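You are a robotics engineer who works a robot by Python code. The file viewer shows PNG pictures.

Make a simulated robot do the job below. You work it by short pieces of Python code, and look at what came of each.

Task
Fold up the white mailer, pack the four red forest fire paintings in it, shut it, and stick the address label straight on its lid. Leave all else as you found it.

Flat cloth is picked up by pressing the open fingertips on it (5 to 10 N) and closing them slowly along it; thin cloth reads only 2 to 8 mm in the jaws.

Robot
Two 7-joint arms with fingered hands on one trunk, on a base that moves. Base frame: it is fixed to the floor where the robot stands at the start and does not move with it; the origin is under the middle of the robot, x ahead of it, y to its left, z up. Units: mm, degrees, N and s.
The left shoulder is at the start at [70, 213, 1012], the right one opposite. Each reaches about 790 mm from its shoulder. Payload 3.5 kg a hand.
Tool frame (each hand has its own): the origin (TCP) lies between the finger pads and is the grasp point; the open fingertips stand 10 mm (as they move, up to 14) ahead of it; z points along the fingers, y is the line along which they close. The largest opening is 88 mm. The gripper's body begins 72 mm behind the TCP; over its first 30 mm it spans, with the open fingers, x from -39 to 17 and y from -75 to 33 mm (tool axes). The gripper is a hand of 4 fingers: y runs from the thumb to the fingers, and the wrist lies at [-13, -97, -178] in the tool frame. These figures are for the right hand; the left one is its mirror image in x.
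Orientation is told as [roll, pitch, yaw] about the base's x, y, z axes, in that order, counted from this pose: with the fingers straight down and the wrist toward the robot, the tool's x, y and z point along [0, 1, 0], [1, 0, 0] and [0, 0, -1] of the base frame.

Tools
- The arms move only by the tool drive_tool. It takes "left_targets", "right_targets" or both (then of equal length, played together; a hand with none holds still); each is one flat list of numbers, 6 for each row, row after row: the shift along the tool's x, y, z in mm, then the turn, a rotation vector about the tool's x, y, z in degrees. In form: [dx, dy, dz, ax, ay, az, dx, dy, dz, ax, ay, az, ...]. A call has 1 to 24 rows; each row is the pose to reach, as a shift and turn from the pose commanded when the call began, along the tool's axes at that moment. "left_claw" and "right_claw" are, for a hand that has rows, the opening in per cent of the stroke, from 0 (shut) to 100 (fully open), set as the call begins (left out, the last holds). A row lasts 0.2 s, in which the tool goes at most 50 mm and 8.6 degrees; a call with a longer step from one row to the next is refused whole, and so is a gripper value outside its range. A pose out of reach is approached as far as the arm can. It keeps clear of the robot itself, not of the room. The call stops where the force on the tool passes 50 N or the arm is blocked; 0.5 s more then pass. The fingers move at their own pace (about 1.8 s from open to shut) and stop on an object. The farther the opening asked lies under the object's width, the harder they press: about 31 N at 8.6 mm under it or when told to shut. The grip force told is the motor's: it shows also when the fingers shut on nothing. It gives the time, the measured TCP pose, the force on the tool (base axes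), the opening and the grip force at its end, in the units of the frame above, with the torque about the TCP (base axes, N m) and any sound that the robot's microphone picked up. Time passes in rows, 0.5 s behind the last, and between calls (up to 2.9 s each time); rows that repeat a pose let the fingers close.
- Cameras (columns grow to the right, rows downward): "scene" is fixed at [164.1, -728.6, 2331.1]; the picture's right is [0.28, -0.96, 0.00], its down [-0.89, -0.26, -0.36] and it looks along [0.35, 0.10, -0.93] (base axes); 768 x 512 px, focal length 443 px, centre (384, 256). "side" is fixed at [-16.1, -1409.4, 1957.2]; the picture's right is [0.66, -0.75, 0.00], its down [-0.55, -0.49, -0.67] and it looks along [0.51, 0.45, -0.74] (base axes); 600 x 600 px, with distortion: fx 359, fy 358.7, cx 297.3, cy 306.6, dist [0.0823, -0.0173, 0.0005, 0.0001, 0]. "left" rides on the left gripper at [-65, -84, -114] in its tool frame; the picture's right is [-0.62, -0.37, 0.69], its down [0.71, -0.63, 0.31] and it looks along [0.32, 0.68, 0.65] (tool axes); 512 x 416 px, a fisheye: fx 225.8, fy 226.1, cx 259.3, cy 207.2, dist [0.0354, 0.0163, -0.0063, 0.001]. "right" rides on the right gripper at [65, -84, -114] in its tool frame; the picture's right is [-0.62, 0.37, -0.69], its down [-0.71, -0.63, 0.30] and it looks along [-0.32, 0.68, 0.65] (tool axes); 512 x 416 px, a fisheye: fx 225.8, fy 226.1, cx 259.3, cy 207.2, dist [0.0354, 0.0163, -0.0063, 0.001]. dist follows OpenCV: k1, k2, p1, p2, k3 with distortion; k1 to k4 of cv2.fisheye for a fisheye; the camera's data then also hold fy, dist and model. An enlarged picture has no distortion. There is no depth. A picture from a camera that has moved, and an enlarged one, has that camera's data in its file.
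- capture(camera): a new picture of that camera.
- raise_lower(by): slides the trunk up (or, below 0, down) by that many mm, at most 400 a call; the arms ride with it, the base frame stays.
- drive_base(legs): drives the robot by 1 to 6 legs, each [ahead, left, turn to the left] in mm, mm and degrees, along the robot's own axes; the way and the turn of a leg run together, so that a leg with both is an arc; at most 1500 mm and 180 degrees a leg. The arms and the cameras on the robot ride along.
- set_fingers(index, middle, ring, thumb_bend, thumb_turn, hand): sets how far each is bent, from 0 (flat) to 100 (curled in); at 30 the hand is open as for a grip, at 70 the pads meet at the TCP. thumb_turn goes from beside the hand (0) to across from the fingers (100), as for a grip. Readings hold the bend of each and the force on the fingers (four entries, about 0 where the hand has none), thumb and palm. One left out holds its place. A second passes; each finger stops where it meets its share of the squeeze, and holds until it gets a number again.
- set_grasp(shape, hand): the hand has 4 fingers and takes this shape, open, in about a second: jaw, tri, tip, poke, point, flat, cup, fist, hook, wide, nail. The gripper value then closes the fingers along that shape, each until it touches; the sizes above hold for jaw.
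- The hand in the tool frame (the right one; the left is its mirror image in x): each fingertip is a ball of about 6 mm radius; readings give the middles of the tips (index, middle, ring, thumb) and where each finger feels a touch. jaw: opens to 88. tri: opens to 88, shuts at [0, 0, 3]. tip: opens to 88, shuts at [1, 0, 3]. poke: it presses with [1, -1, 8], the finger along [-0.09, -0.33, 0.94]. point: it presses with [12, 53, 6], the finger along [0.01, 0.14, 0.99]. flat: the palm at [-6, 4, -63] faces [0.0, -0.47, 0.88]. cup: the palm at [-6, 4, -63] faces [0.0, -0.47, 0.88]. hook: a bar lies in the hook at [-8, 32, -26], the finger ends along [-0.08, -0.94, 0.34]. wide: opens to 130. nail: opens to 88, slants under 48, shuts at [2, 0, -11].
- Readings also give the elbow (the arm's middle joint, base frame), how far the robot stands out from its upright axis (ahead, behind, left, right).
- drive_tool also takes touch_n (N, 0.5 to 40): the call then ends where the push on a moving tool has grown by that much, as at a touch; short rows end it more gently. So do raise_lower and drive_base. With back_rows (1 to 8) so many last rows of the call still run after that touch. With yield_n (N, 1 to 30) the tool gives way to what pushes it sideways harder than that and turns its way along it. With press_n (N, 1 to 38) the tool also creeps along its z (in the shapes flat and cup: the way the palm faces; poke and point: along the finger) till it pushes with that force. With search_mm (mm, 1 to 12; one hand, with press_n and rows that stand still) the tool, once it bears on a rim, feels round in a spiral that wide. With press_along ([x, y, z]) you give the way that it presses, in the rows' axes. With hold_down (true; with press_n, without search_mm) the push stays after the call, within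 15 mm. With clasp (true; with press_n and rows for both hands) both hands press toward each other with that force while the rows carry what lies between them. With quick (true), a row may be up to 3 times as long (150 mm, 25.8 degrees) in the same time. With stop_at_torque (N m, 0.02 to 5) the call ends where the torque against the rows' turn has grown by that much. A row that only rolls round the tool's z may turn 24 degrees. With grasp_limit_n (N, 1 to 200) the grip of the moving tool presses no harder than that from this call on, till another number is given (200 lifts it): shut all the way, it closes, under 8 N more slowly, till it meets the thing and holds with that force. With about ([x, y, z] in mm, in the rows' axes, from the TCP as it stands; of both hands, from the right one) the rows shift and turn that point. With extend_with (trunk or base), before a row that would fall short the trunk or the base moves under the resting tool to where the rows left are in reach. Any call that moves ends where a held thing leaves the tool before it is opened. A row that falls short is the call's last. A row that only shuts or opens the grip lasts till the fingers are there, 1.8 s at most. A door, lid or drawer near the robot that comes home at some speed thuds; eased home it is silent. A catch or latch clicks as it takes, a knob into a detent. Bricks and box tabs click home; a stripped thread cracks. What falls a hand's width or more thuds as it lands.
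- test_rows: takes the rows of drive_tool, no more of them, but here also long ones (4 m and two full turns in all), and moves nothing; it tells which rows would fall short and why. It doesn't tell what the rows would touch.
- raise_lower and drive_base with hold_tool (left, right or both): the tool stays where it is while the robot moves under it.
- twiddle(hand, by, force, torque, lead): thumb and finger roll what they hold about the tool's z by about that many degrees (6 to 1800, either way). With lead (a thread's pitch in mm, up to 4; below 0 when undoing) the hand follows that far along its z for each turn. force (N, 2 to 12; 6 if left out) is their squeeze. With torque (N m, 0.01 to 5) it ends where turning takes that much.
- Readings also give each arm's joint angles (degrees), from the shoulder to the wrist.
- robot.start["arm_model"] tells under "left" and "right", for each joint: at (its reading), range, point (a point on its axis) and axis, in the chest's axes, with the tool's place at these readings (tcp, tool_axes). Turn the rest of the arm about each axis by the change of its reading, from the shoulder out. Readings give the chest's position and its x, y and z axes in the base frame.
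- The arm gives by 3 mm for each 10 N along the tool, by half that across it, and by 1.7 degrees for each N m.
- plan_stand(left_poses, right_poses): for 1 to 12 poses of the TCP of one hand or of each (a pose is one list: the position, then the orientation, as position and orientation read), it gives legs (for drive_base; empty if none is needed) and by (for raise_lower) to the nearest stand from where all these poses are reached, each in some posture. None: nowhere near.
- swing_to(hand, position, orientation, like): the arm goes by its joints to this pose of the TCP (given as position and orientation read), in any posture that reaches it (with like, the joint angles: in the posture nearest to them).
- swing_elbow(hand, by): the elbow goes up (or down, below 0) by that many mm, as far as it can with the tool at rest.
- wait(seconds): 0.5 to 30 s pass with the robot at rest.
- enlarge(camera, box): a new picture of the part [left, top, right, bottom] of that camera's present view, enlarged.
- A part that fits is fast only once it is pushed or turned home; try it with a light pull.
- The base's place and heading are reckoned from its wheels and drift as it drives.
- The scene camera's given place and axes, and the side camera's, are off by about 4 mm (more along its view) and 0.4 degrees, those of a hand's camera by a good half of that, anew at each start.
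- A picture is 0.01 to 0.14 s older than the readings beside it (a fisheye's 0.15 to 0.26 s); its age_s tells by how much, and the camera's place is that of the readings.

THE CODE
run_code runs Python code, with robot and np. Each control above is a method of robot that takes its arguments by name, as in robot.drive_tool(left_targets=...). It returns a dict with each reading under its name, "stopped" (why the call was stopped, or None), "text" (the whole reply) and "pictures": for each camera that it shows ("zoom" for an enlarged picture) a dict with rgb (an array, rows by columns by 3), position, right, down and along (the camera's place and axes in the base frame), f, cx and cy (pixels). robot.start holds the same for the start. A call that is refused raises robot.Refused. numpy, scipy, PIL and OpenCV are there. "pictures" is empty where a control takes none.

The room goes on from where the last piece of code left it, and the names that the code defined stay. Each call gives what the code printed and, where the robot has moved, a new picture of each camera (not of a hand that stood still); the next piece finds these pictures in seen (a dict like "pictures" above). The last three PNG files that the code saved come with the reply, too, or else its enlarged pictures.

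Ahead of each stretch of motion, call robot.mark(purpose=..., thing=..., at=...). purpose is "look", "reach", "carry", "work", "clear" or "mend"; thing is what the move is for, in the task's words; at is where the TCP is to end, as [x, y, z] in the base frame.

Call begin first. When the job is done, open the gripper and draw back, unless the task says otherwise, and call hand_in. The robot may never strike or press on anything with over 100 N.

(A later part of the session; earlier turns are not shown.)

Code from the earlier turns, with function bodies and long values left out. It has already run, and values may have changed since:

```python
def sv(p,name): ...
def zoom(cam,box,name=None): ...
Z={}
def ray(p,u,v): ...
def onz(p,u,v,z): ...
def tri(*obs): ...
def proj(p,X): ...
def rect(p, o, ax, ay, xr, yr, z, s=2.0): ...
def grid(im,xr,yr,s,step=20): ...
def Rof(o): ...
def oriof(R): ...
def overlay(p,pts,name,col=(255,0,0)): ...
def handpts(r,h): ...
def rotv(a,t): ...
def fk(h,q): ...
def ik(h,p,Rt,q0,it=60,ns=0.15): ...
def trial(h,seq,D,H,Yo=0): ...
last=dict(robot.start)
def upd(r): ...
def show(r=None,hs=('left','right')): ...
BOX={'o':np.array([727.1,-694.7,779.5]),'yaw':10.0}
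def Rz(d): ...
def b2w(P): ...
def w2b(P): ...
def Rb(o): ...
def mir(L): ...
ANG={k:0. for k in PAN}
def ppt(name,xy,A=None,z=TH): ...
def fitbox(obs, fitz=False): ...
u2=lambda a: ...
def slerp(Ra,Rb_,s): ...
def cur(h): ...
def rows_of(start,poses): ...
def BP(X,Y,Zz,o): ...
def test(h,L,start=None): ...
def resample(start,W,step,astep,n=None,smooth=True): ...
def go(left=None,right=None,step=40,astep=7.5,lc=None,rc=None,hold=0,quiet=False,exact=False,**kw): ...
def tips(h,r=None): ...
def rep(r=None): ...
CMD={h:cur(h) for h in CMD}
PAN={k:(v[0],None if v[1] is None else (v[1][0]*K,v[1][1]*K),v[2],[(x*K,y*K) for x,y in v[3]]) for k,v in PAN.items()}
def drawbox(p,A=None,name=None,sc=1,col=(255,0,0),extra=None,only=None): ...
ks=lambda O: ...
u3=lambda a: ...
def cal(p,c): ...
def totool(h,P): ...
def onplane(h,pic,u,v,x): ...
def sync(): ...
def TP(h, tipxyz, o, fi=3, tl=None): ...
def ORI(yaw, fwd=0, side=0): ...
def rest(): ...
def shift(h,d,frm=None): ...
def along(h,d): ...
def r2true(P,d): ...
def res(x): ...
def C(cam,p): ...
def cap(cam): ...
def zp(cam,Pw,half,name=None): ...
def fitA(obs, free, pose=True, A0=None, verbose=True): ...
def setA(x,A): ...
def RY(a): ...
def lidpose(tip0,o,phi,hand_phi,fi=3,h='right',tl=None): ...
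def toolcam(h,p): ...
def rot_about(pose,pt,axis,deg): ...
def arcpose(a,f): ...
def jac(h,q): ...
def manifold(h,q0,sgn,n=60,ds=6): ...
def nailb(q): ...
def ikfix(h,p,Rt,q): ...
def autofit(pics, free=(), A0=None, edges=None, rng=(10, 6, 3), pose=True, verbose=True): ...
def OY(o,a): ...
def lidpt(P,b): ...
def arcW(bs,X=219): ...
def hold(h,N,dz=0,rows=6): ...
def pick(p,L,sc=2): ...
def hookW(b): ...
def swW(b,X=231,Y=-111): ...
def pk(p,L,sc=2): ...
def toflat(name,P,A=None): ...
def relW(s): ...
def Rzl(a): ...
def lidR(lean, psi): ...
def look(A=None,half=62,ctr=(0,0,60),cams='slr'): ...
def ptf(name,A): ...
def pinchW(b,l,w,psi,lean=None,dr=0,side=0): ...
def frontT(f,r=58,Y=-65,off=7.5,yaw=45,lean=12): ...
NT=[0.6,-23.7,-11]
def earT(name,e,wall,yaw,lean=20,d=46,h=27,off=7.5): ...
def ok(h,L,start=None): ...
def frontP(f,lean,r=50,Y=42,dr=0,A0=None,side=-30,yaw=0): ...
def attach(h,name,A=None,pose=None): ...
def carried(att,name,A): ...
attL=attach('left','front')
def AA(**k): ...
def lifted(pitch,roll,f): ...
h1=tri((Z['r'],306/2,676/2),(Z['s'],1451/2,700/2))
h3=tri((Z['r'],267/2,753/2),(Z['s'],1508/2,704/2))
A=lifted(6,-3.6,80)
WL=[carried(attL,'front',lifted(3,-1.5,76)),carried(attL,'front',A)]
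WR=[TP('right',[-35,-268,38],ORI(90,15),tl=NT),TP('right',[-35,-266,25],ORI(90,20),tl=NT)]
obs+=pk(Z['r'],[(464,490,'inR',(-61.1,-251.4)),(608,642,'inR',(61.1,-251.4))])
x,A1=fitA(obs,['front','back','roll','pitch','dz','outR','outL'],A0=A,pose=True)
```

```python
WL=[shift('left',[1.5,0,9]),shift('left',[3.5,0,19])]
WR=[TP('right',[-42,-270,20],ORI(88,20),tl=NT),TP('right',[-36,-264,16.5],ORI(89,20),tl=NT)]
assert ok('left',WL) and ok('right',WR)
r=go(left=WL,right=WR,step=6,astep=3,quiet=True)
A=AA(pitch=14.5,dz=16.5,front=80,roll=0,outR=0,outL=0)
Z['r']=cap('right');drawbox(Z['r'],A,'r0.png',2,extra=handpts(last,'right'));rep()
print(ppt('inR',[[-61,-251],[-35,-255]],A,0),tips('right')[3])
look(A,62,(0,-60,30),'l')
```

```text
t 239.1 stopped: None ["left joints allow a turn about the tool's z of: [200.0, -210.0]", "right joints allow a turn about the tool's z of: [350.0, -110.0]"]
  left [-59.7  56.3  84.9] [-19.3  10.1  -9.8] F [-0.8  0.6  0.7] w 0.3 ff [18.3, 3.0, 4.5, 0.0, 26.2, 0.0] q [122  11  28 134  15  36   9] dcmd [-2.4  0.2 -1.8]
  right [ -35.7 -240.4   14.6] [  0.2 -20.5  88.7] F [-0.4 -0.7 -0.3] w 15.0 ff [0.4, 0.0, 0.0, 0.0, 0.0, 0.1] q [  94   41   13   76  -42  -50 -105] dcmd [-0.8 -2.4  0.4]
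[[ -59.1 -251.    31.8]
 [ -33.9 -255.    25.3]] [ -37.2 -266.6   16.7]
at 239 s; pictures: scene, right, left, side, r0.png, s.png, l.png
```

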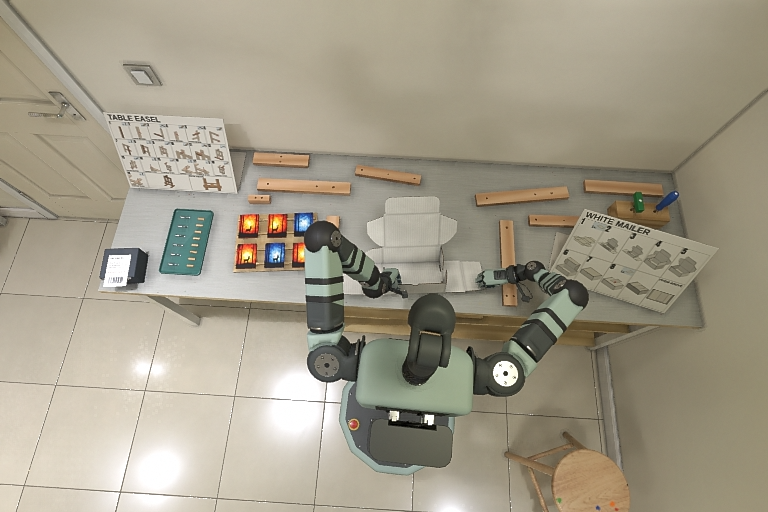

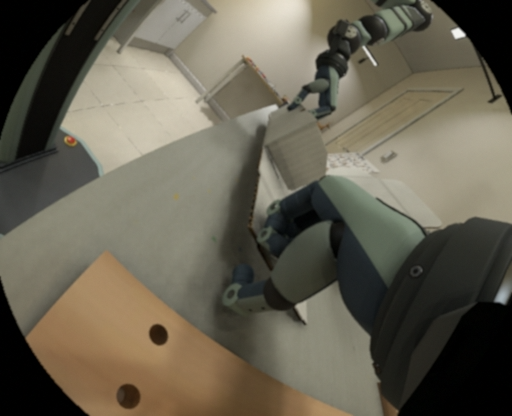

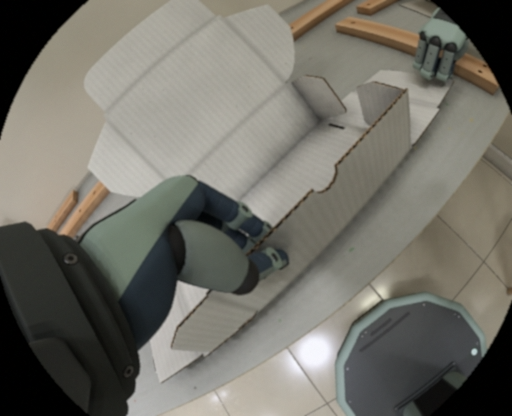

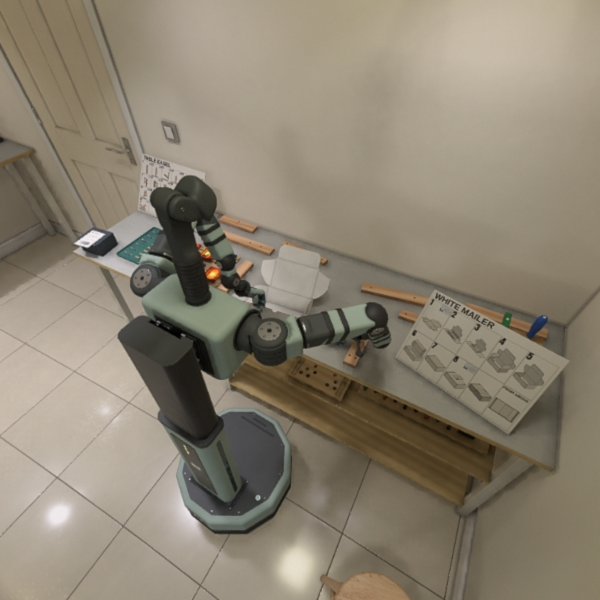

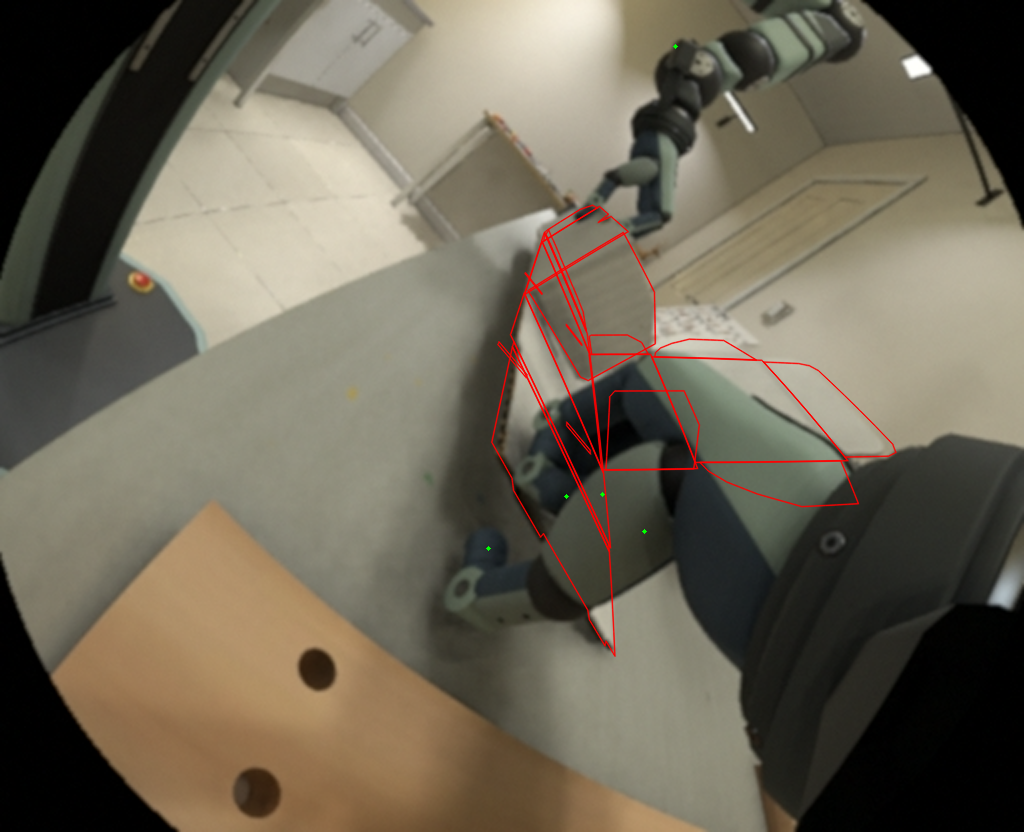

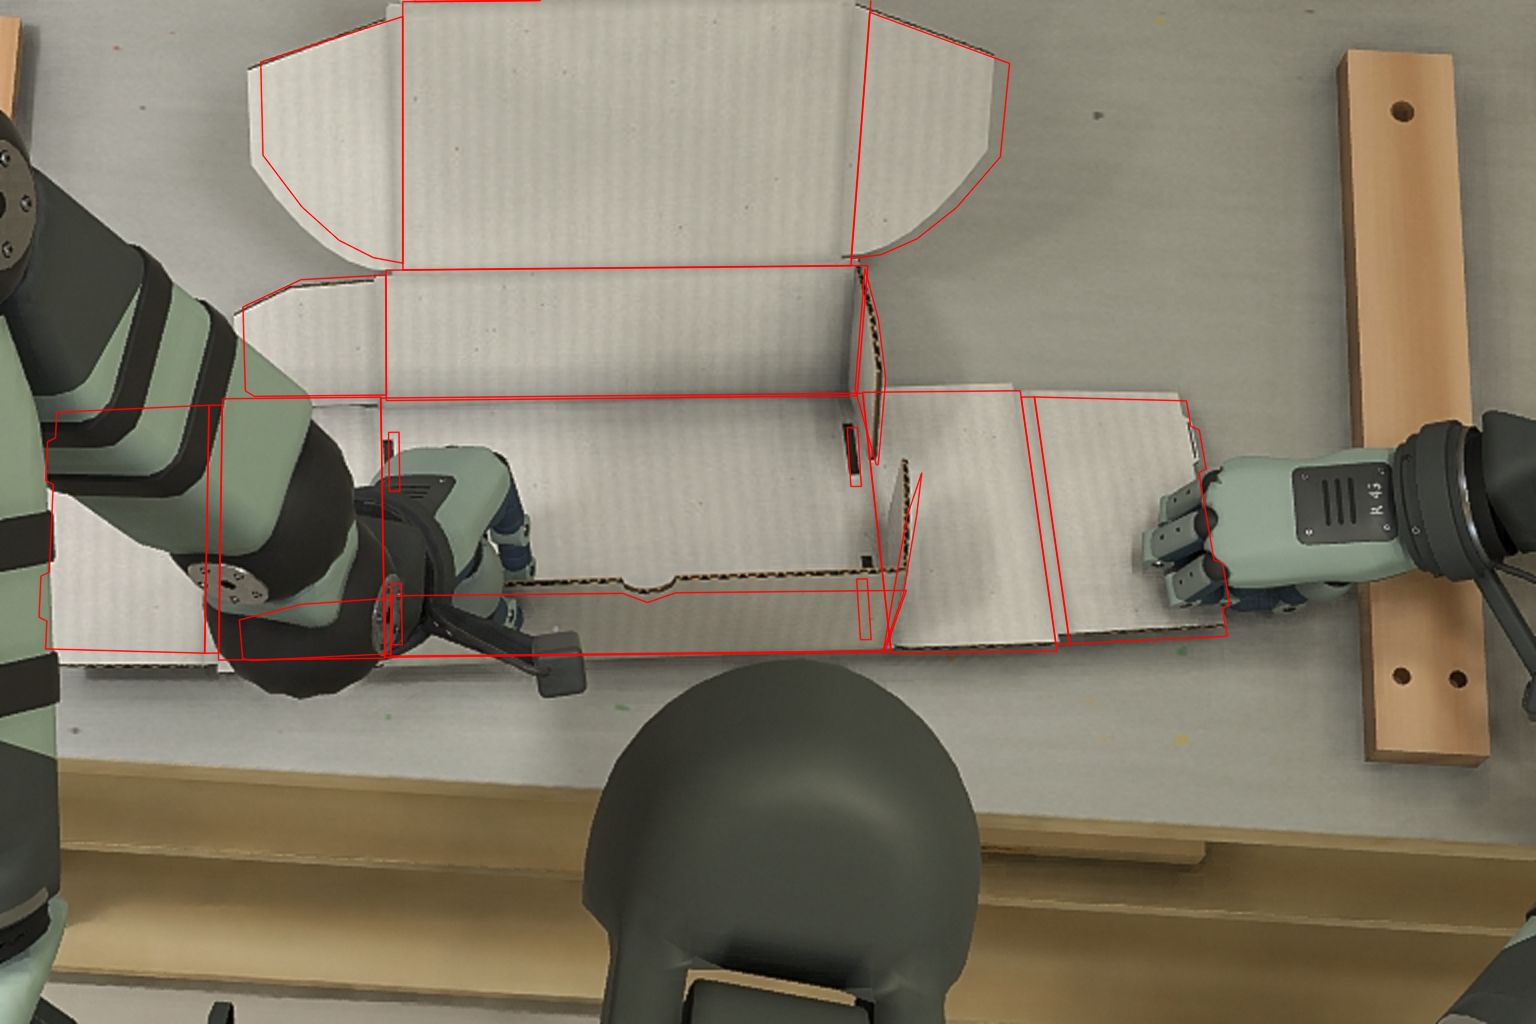

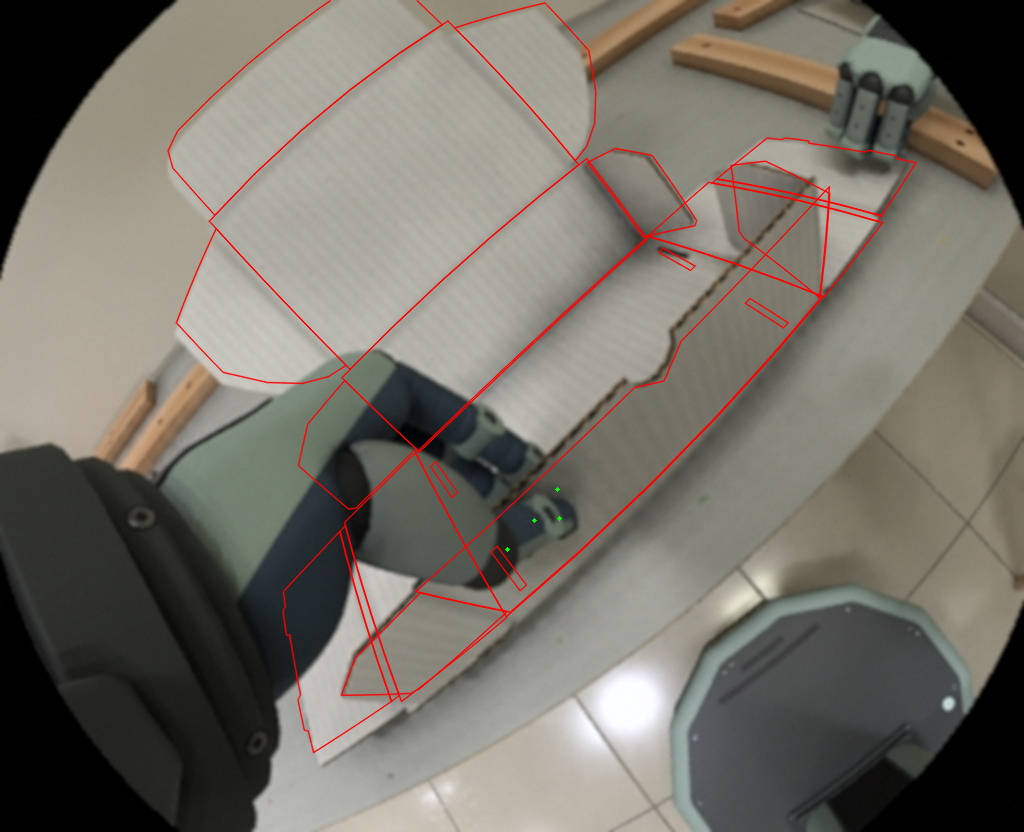

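```python
WR=[TP('right',[-32,-243,16.5],ORI(90,20),tl=NT)]
robot.mark(purpose='reach',thing='right side wall of the mailer',at=WR[-1][0].tolist())
r=go(right=WR,step=8)
p0=w2b(CMD['left'][0]);print(p0)
def lpose(P,dl):
    p,R=rot_about(CMD['left'],p0,[0,1,0],dl);return b2w(P),R
WL=[lpose([-64,56.3,70],-5.5),lpose([-69,56.5,55],-11)]
WR=[TP('right',[-30,-243,18],ORI(90,20),tl=NT),TP('right',[-27,-243,20],ORI(90,20),tl=NT)]
print(oriof(Rz(-BOX['yaw'])@WL[-1][1]))
assert ok('left',WL) and ok('right',WR)
robot.mark(purpose='work',thing='front wall of the mailer (hold it upright)',at=WL[-1][0].tolist())
r=go(left=WL,right=WR,step=7,astep=3)
r=hold('left',16,dz=-1)
ANG.update(pitch=0,roll=0,dz=0,front=88,outR=8,outL=0)
look(None,62,(0,-60,30))
```

```text
t 240.2 stopped: None ["right joints allow a turn about the tool's z of: [350.0, -120.0]"]
  left [-59.5  56.3  85. ] [-19.3  10.   -9.8] F [ 0.1 -0.2  0.1] w 0.3 ff [17.8, 4.7, 4.2, 0.0, 26.8, 0.0] q [122  11  28 134  15  36   9] dcmd [-2.2  0.2 -1.7]
  right [ -30.9 -218.2   13.3] [  0.  -20.3  90. ] F [-0.5  0.6  0.8] w 15.4 ff [0.6, 0.0, 0.0, 0.1, 0.1, 0.0] q [  94   38   12   78  -42  -48 -105] dcmd [ 0.5 -1.2 -0.9]
[-57.2  56.1  86.8]
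[-17.1  -0.9  -9.9]
t 241.7 stopped: None ["left joints allow a turn about the tool's z of: [0.0, 0.0]", "right joints allow a turn about the tool's z of: [350.0, -120.0]"]
  left [-71.1  54.9  53.6] [-17.4  -0.9  -9.7] F [-0.1 -0.4  1.1] w 0.3 ff [19.1, 4.0, 3.4, 0.0, 26.6, 0.0] q [111   5  27 136  16  60   9] dcmd [-2.1 -1.6 -1.4]
  right [ -26.1 -218.7   16.5] [  0.  -20.3  90. ] F [-0.9 -0.5 -0.3] w 14.6 ff [0.1, 0.0, 0.1, 0.1, 0.2, 0.0] q [  94   38   13   77  -42  -48 -104] dcmd [ 0.3 -1.8 -1.2]
t 243.1 stopped: None ["left joints allow a turn about the tool's z of: [0.0, 0.0]"]
  left [-70.1  55.1  48.5] [-17.6  -1.3  -9.8] F [-0.6 -0.8 15.6] w 0.3 ff [20.2, 5.3, 3.6, 0.0, 28.9, 0.0] q [110   6  26 135  14  60   7] dcmd [0. 0. 0.]
  right [ -26.7 -218.7   16.6] [  0.  -20.3  90. ] F [ 0.  -0.3 -0.4] w 14.6 ff [0.0, 0.0, 0.1, 0.0, 0.4, 0.0] q [  94   38   13   77  -42  -49 -104] dcmd [-0.3 -1.7 -1.1]
at 243 s; pictures: scene, right, left, side, s.png, l.png, r.png
```

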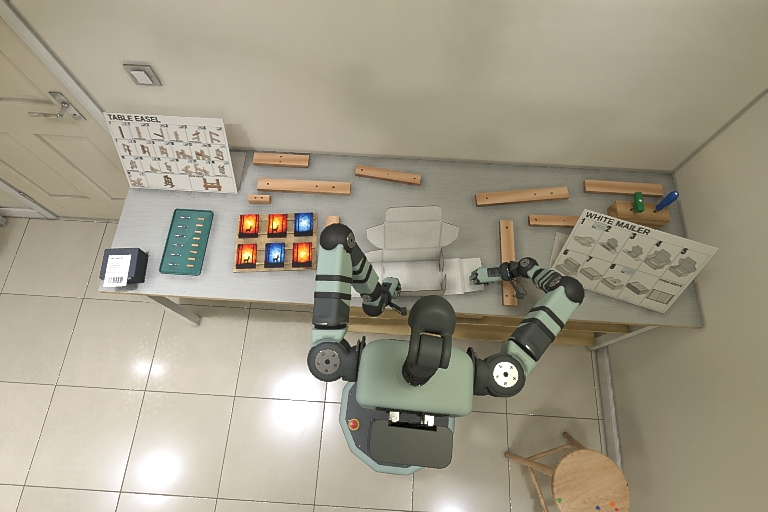

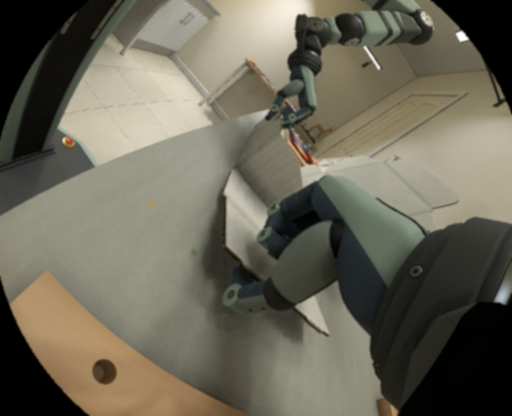

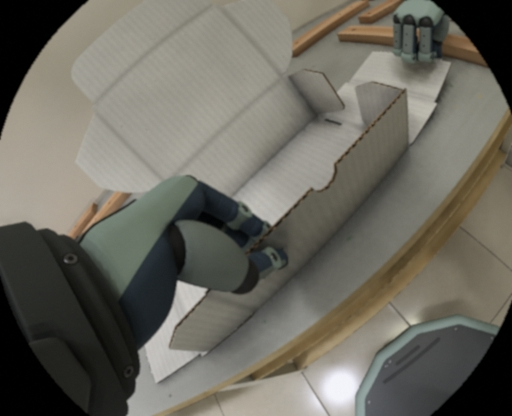

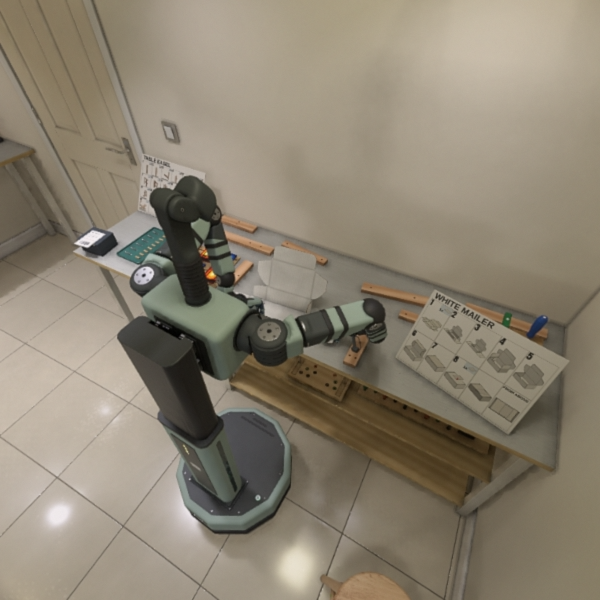

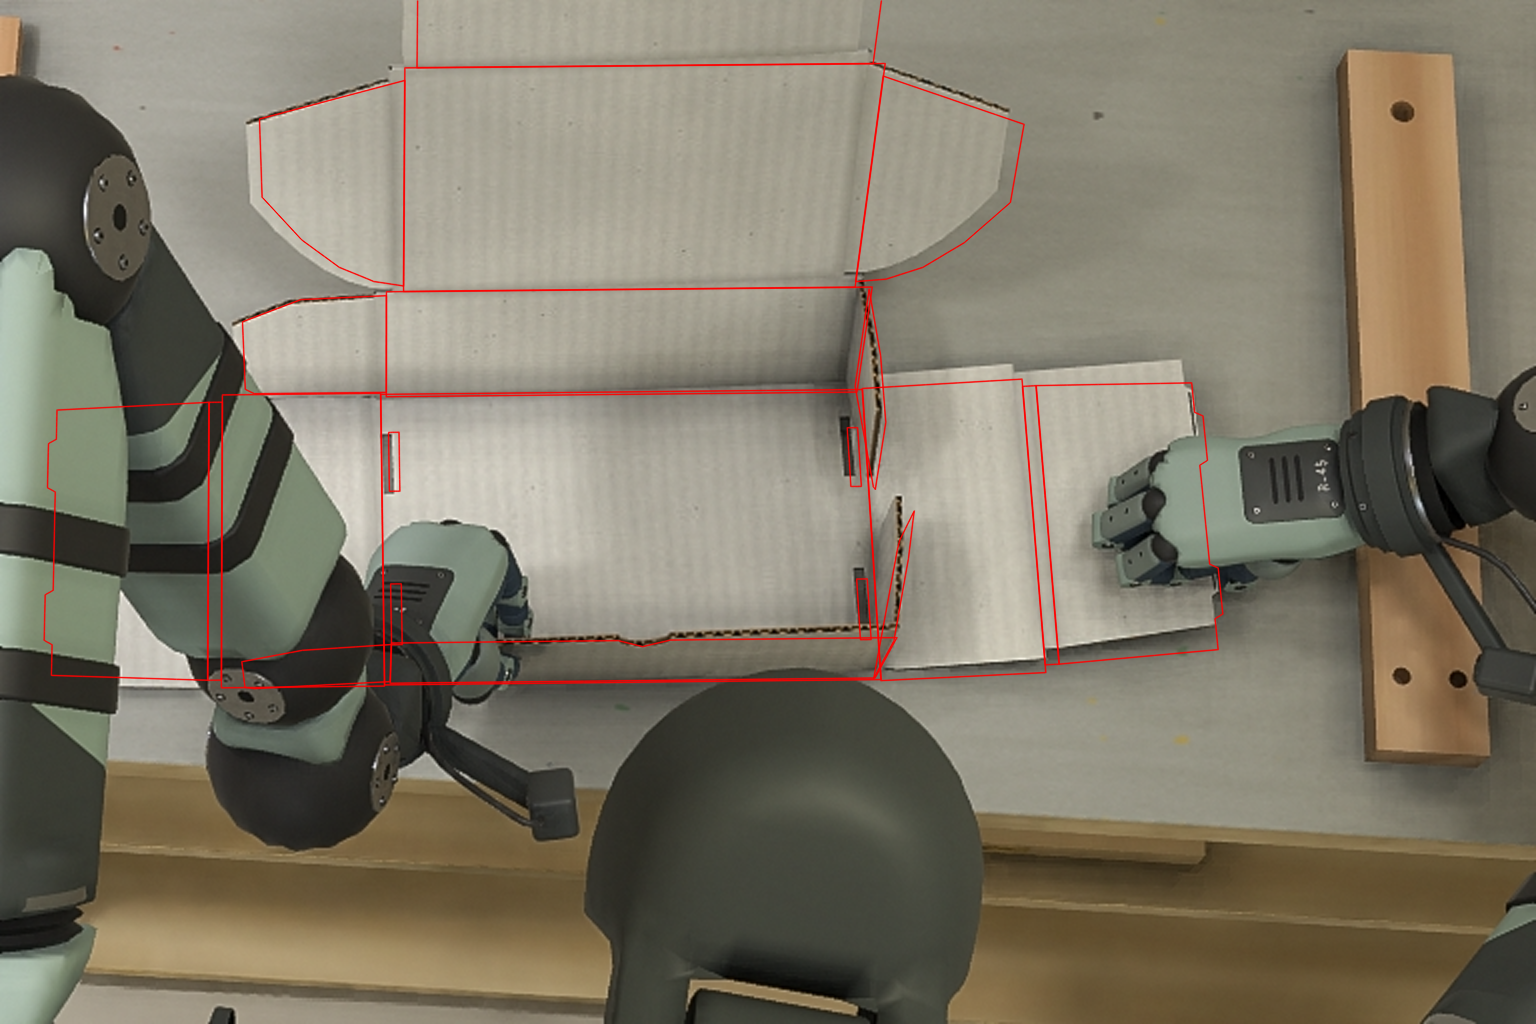

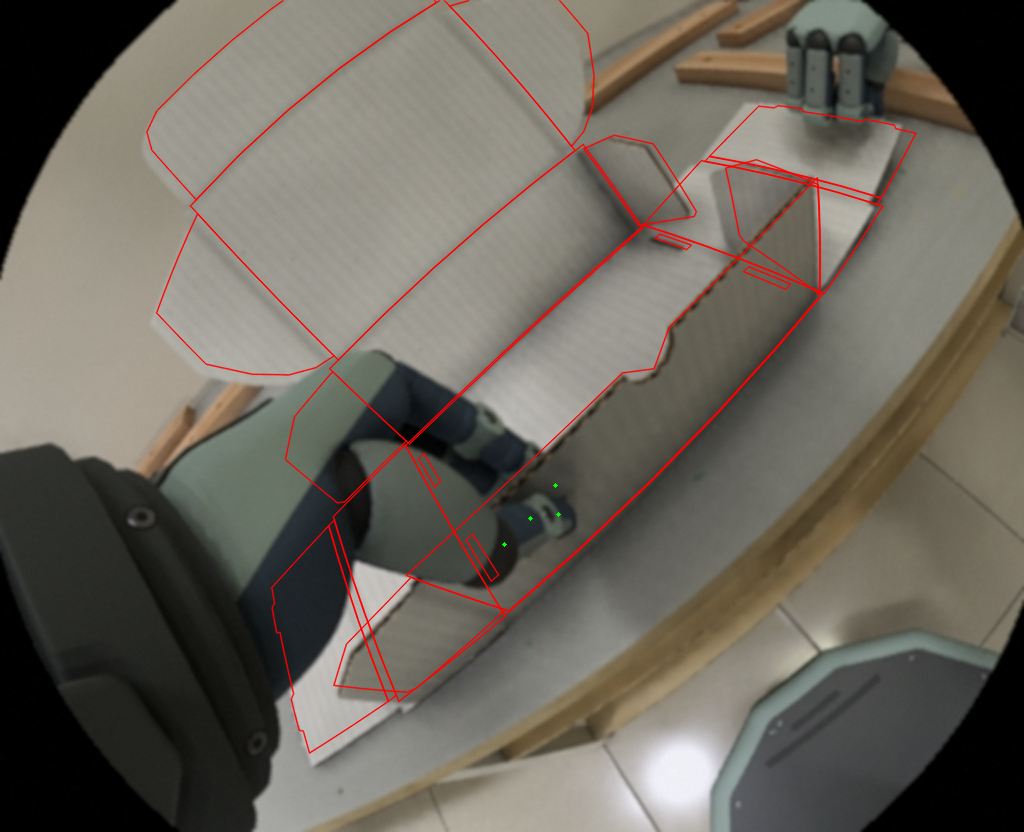

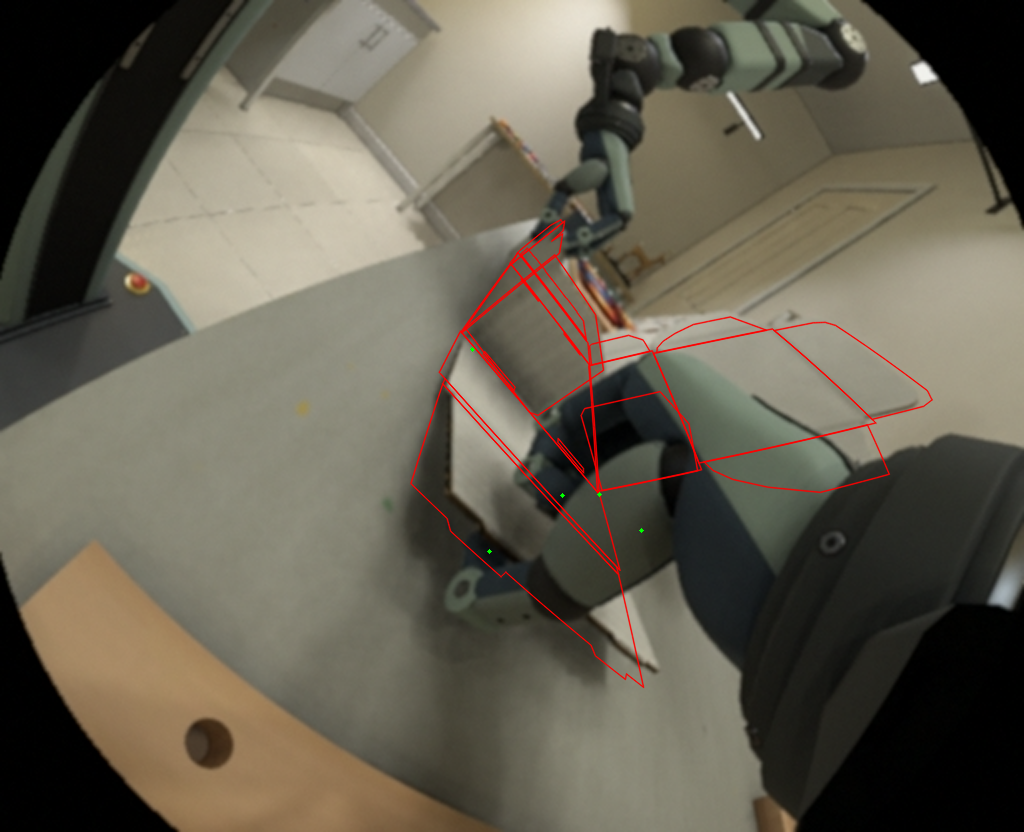

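```python
obs=pk(Z['s'],[(848,446,'bottom',(35.2,-102)),(389,464,'bottom',(35.2,102)),(1013,364,'outR',(67.5,-177.9)),(1181,360,'inR',(61.1,-251.4)),(1213,626,'inR',(-61.1,-251.4)),(246,123,'wingL',(238,157.2)),(1009,110,'wingR',(238,-157.2)),(378,294,'beL',(133.1,105)),(233,324,'beL',(117.3,167.6)),(895,626,'front',(-135.5,-105)),(899,497,'feR',(-117.3,-167.6)),(870,475,'beR',(72.9,-167.6))])
obs+=pk(Z['l'],[(812,180,'front',(-135.5,-105)),(338,692,'feL',(-117.3,167.6)),(313,766,'inL',(-61.1,251.4)),(900,125,'inR',(-61.1,-251.4)),(745,104,'inR',(61.1,-251.4))])
obs+=pk(Z['r'],[(448,492,'inR',(-61.1,-251.4)),(657,669,'inR',(61.1,-251.4))])
x,A1=fitA(obs,['front','back','outR','inR','feR','beR'],A0=ANG,pose=True)
setA(x,A1)
print(toflat('inR',tips('right')[3]),tips('right')[3]);print(w2b(CMD['right'][0]+CMD['right'][1]@NT))
```

```text
pose [ 691.2 -712.8   18. ] angles {'front': 86.8, 'back': 68.7, 'outR': 3.4, 'inR': 13.4, 'feR': 81.1, 'beR': 87.8} 
res [-0.3  0.1 -0.6 -0.4 -0.7  2.1 -0.7  0.1  0.2  0.1  0.1 -0.2  0.1 -0.8 -0.8  1.1 -0.1  1.2  0.6  1.2 -0.1  0.7  0.   1.1 -1.2 -2.2 -0.5  0.3 -0.8 -3.3  0.8  0.2 -0.8 -0.9 -0.4  1.1  1.6  5.2]
[[ -36.3 -245.5   -4. ]] [ -36.3 -244.2   18.5]
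[ -37.3 -243.4   18.3]
at 243 s; pictures: none, as the robot has not moved
```

```python
def sideT(o,f,s=60,X=-35,off=7,lean=20,h='right',tl=None,yaw=90):
    sy=-1 if h=='right' else 1;S='R' if sy<0 else 'L'
    A=AA(**{'out'+S:o,'top'+S:f/2,'in'+S:f/2})
    P=ppt('in'+S,[X,sy*(183.9+s)],A,1-off)[0]
    return TP(h,P,ORI(-sy*yaw,lean),tl=tl if tl is not None else [-sy*NT[0],NT[1],NT[2]])
W=[sideT(o,f,s,lean=l) for o,f,s,l in [(8,16,60.5,20),(18,19,60,19),(30,21,59,18),(45,23,58,16),(60,24,57,14),(75,26,56,12),(91,32,56,10)]]
for w in W: print(w2b(w[0]+w[1]@NT))
assert ok('right',W)
robot.mark(purpose='work',thing='right side wall of the mailer',at=W[-1][0].tolist())
r=go(right=W,step=14)
print(tips('right')[3])
look(AA(outR=91,topR=16,inR=16,feR=90,beR=90),62,(0,-60,50))
```

```text
[ -35.  -241.1   30.7]
[ -35.  -231.9   56.1]
[ -35.  -215.6   81.6]
[ -35.  -188.8  107. ]
[ -35.  -157.4  123.7]
[ -35.  -122.1  131.3]
[-35.  -79.8 127.9]
t 246.7 stopped: None ["right joints allow a turn about the tool's z of: [300.0, -100.0]"]
  left [-70.5  55.7  48.1] [-17.7  -1.3 -11.5] F [ 0.5  1.2 16.2] w 0.3 ff [18.1, 7.1, 3.2, 0.0, 28.5, 0.0] q [110   6  25 134  12  61   6] dcmd [ 0.2 -1.4 -1.3]
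  right [-33.5 -57.1 122.7] [-0.3 -9.9 89.6] F [ 0.3 -1.8 -0.4] w 15.0 ff [0.0, 0.1, 0.1, 0.0, 1.7, 0.1] q [121  17  15 108 -26 -22 -94] dcmd [ 0.9 -2.5  1.5]
[-34.6 -84.1 129.7]
at 247 s; pictures: scene, right, side, s.png, l.png, r.png
```

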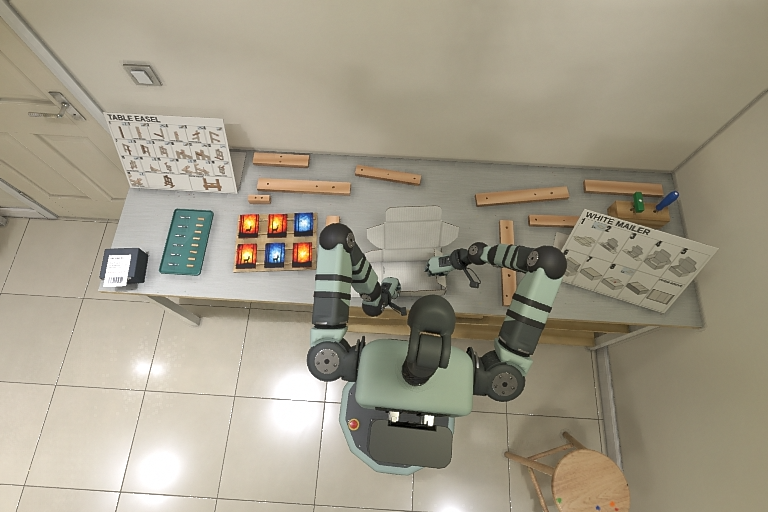

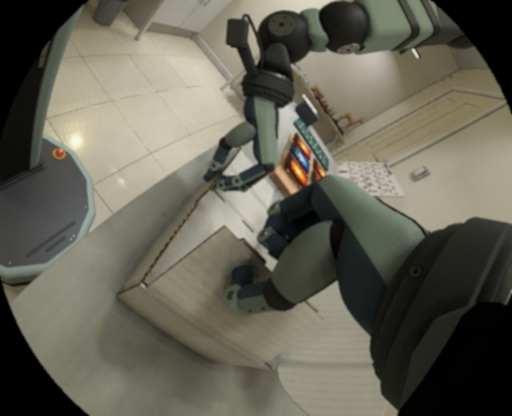

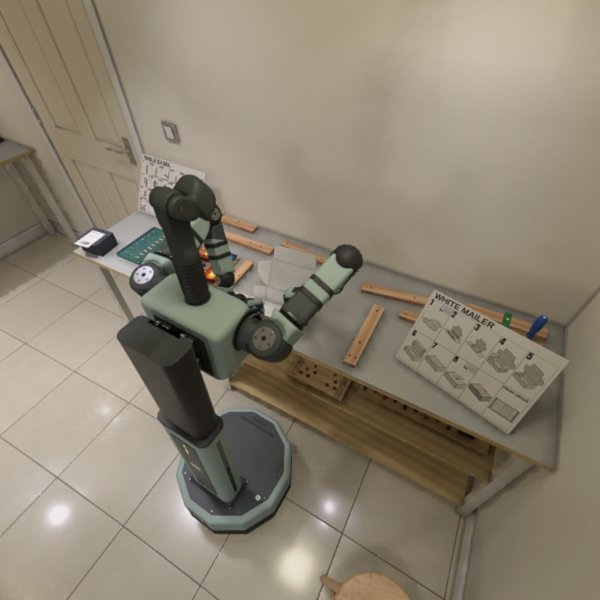

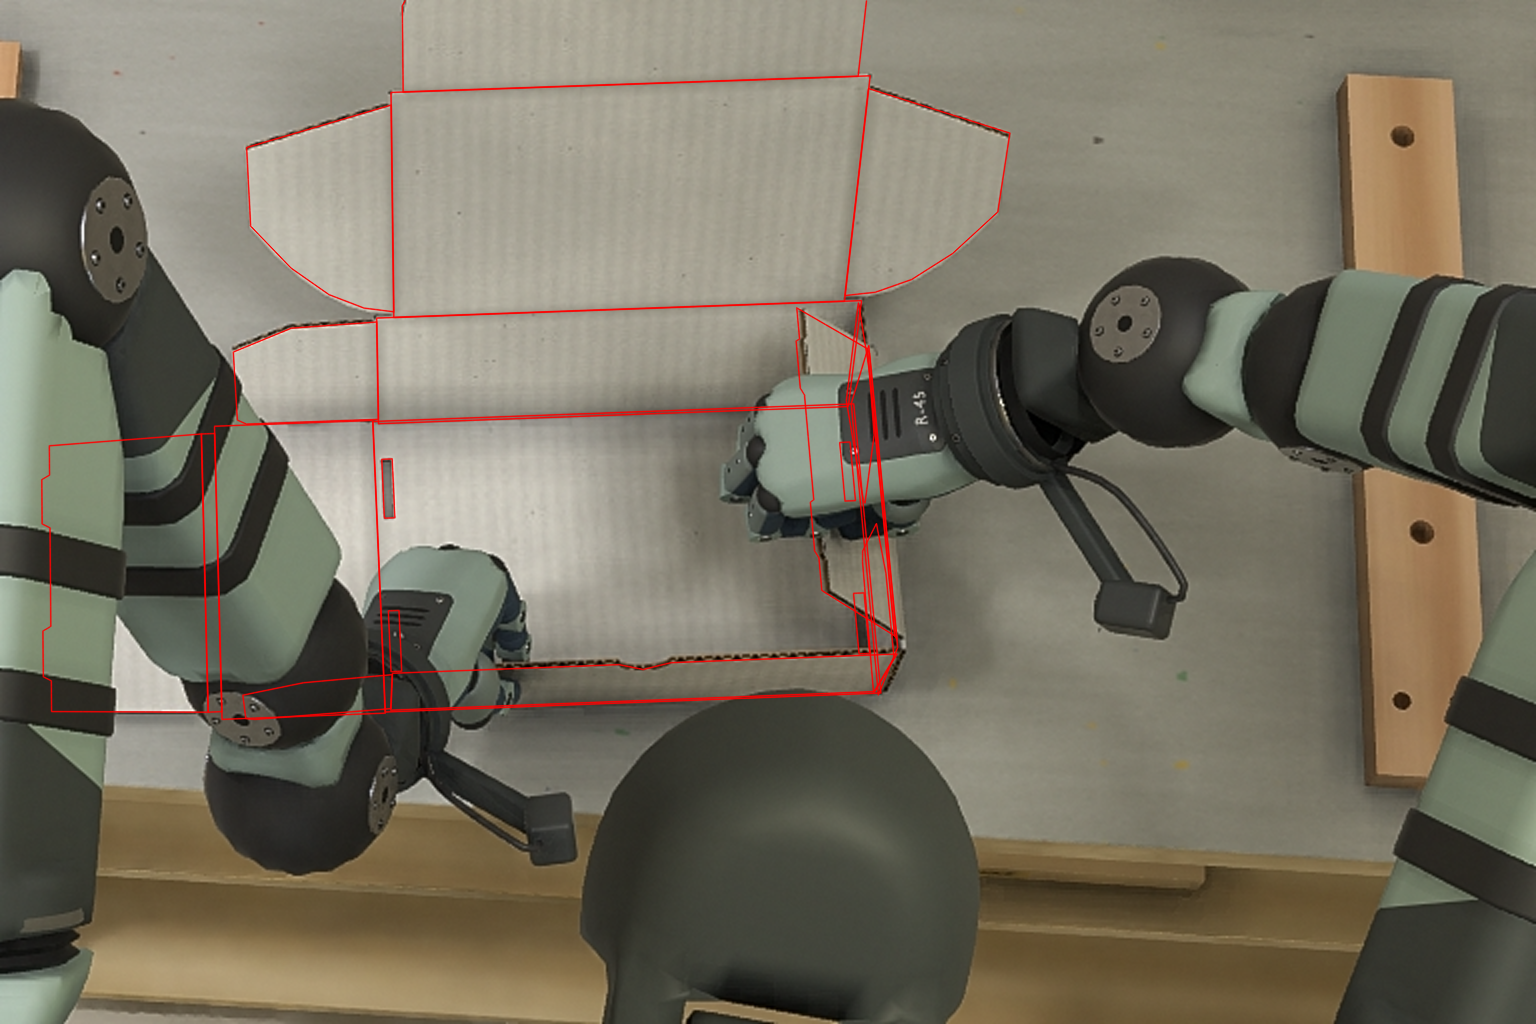

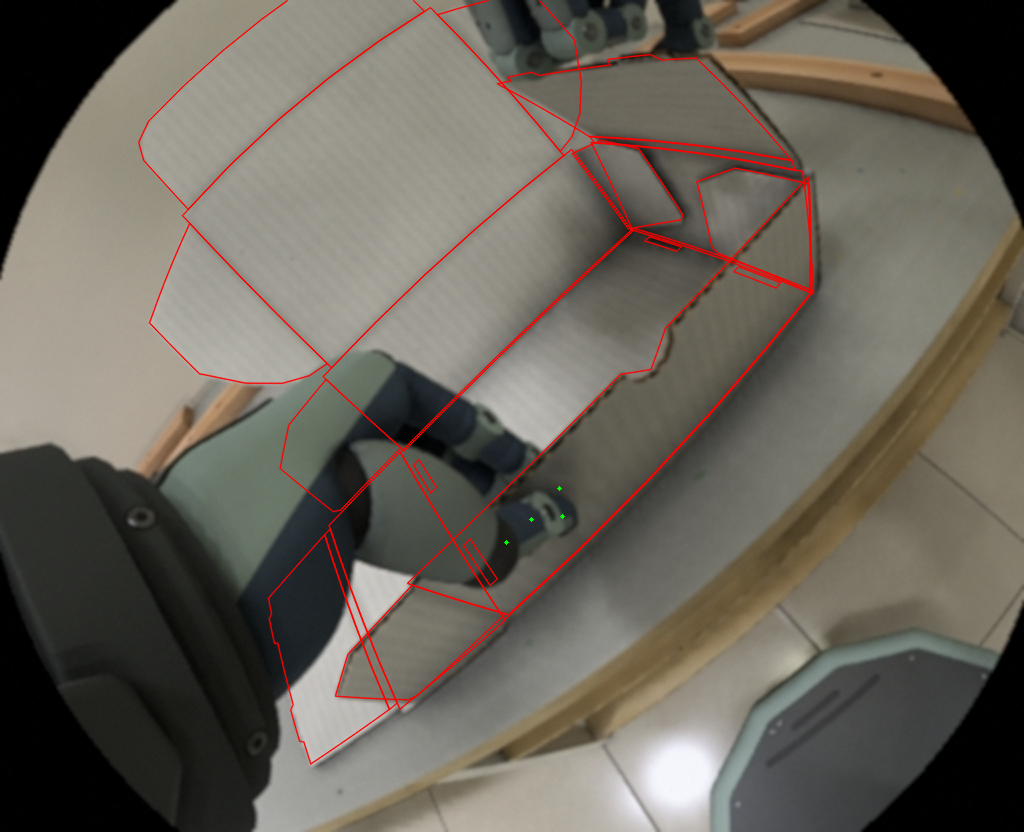

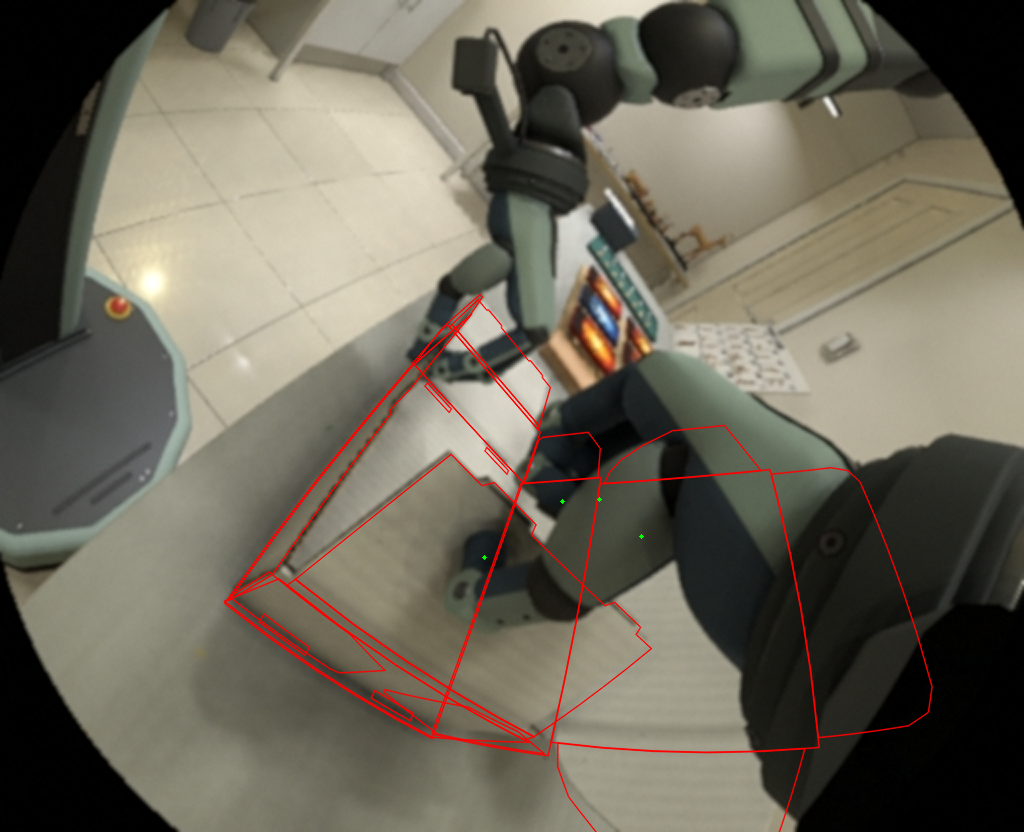

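```python
JT=[5,49.5,2.5]
W=[sideT(78,24,56,lean=12),sideT(62,20,57,lean=14),sideT(47,16,59,lean=16),sideT(34,12,68,lean=18,X=-28),sideT(28,12,84,lean=20,X=-20)]
W+=[sideT(30,12,56,X=-13,off=10,lean=24,tl=JT)]
for w in W: print(w2b(w[0]+w[1]@NT),w2b(w[0]+w[1]@JT),w2b(w[0]+w[1]@[0,-57,0]),w2b(w[0]+w[1]@[65,-84,-114]))
print(ppt('inR',[[-35,-255]],AA(outR=45,topR=8,inR=8)))
print(ok('right',W))
```

```text
[ -35.  -117.3  132.1] [-39.4 -42.9 134.2] [ -34.4 -147.6  114.5] [ -99.4 -197.7  220.3]
[ -35.  -157.2  124.4] [-39.4 -83.  129. ] [ -34.4 -186.9  105.6] [ -99.4 -240.7  209.7]
[ -35.  -192.   106.8] [ -39.4 -117.9  114. ] [ -34.4 -220.9   87.1] [ -99.4 -278.3  189.2]
[ -28.  -222.7   88.3] [ -32.4 -148.9   98.1] [ -27.4 -251.    67.6] [ -92.4 -311.9  167.6]
[ -20.  -243.5   86.1] [ -24.4 -170.1   98.4] [ -19.4 -271.    64.3] [ -84.4 -335.4  162.2]
[  -8.6 -294.    52.4] [ -13.  -221.6   69.8] [  -8.  -319.9   28.8] [ -73.  -391.   121.9]
[[ -35.  -194.5  118.3]]
True
at 247 s; pictures: scene, side
```

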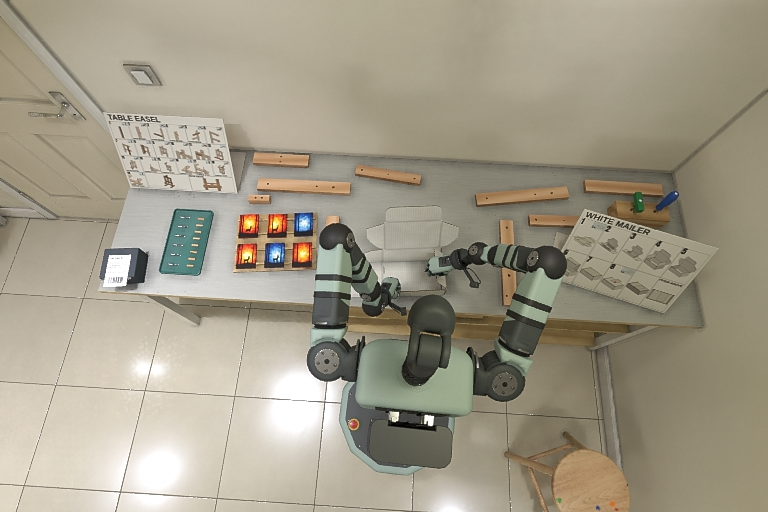

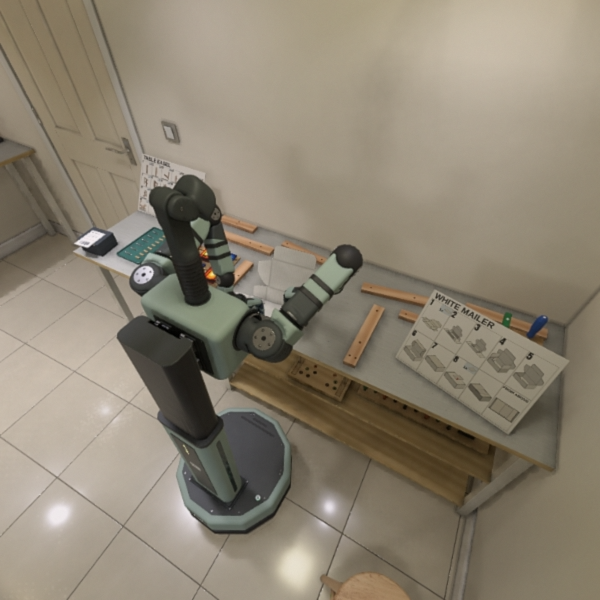

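```python
W=[sideT(78,24,56,lean=12),sideT(62,20,58,lean=14),sideT(49,16,61,lean=16),TP('right',[-28,-208,122],ORI(90,17),tl=NT),TP('right',[-18,-245,134],ORI(90,17),tl=NT),TP('right',[-13,-228,130],ORI(90,17),tl=JT)]
assert ok('right',W)
robot.mark(purpose='reach',thing='right side wall of the mailer',at=W[-1][0].tolist())
r=go(right=W,step=20)
r=upd(robot.set_grasp(shape='jaw',hand='right'))
look(AA(outR=45,topR=8,inR=8),62,(0,-60,50))
```

```text
t 250.5 stopped: None ["right joints allow a turn about the tool's z of: [330.0, -120.0]"]
  left [-71.   56.5  48.7] [-17.7  -1.3 -11.4] F [ 0.3  1.2 16.5] w 0.3 ff [20.8, 6.8, 3.8, 0.0, 30.8, 0.0] q [109   6  25 134  12  61   5] dcmd [-0.3 -0.6 -0.7]
  right [  -6.9 -278.1  118. ] [ -0.4 -17.1  89.9] F [ 0.3 -0.1 -0.3] w 14.6 ff [0.0, 0.1, 0.1, 0.1, 0.1, 0.0] q [110  42   9  75 -40 -62 -98] dcmd [ 1.1 -2.   0.1]
at 252 s; pictures: scene, right, side, s.png, l.png, r.png
```

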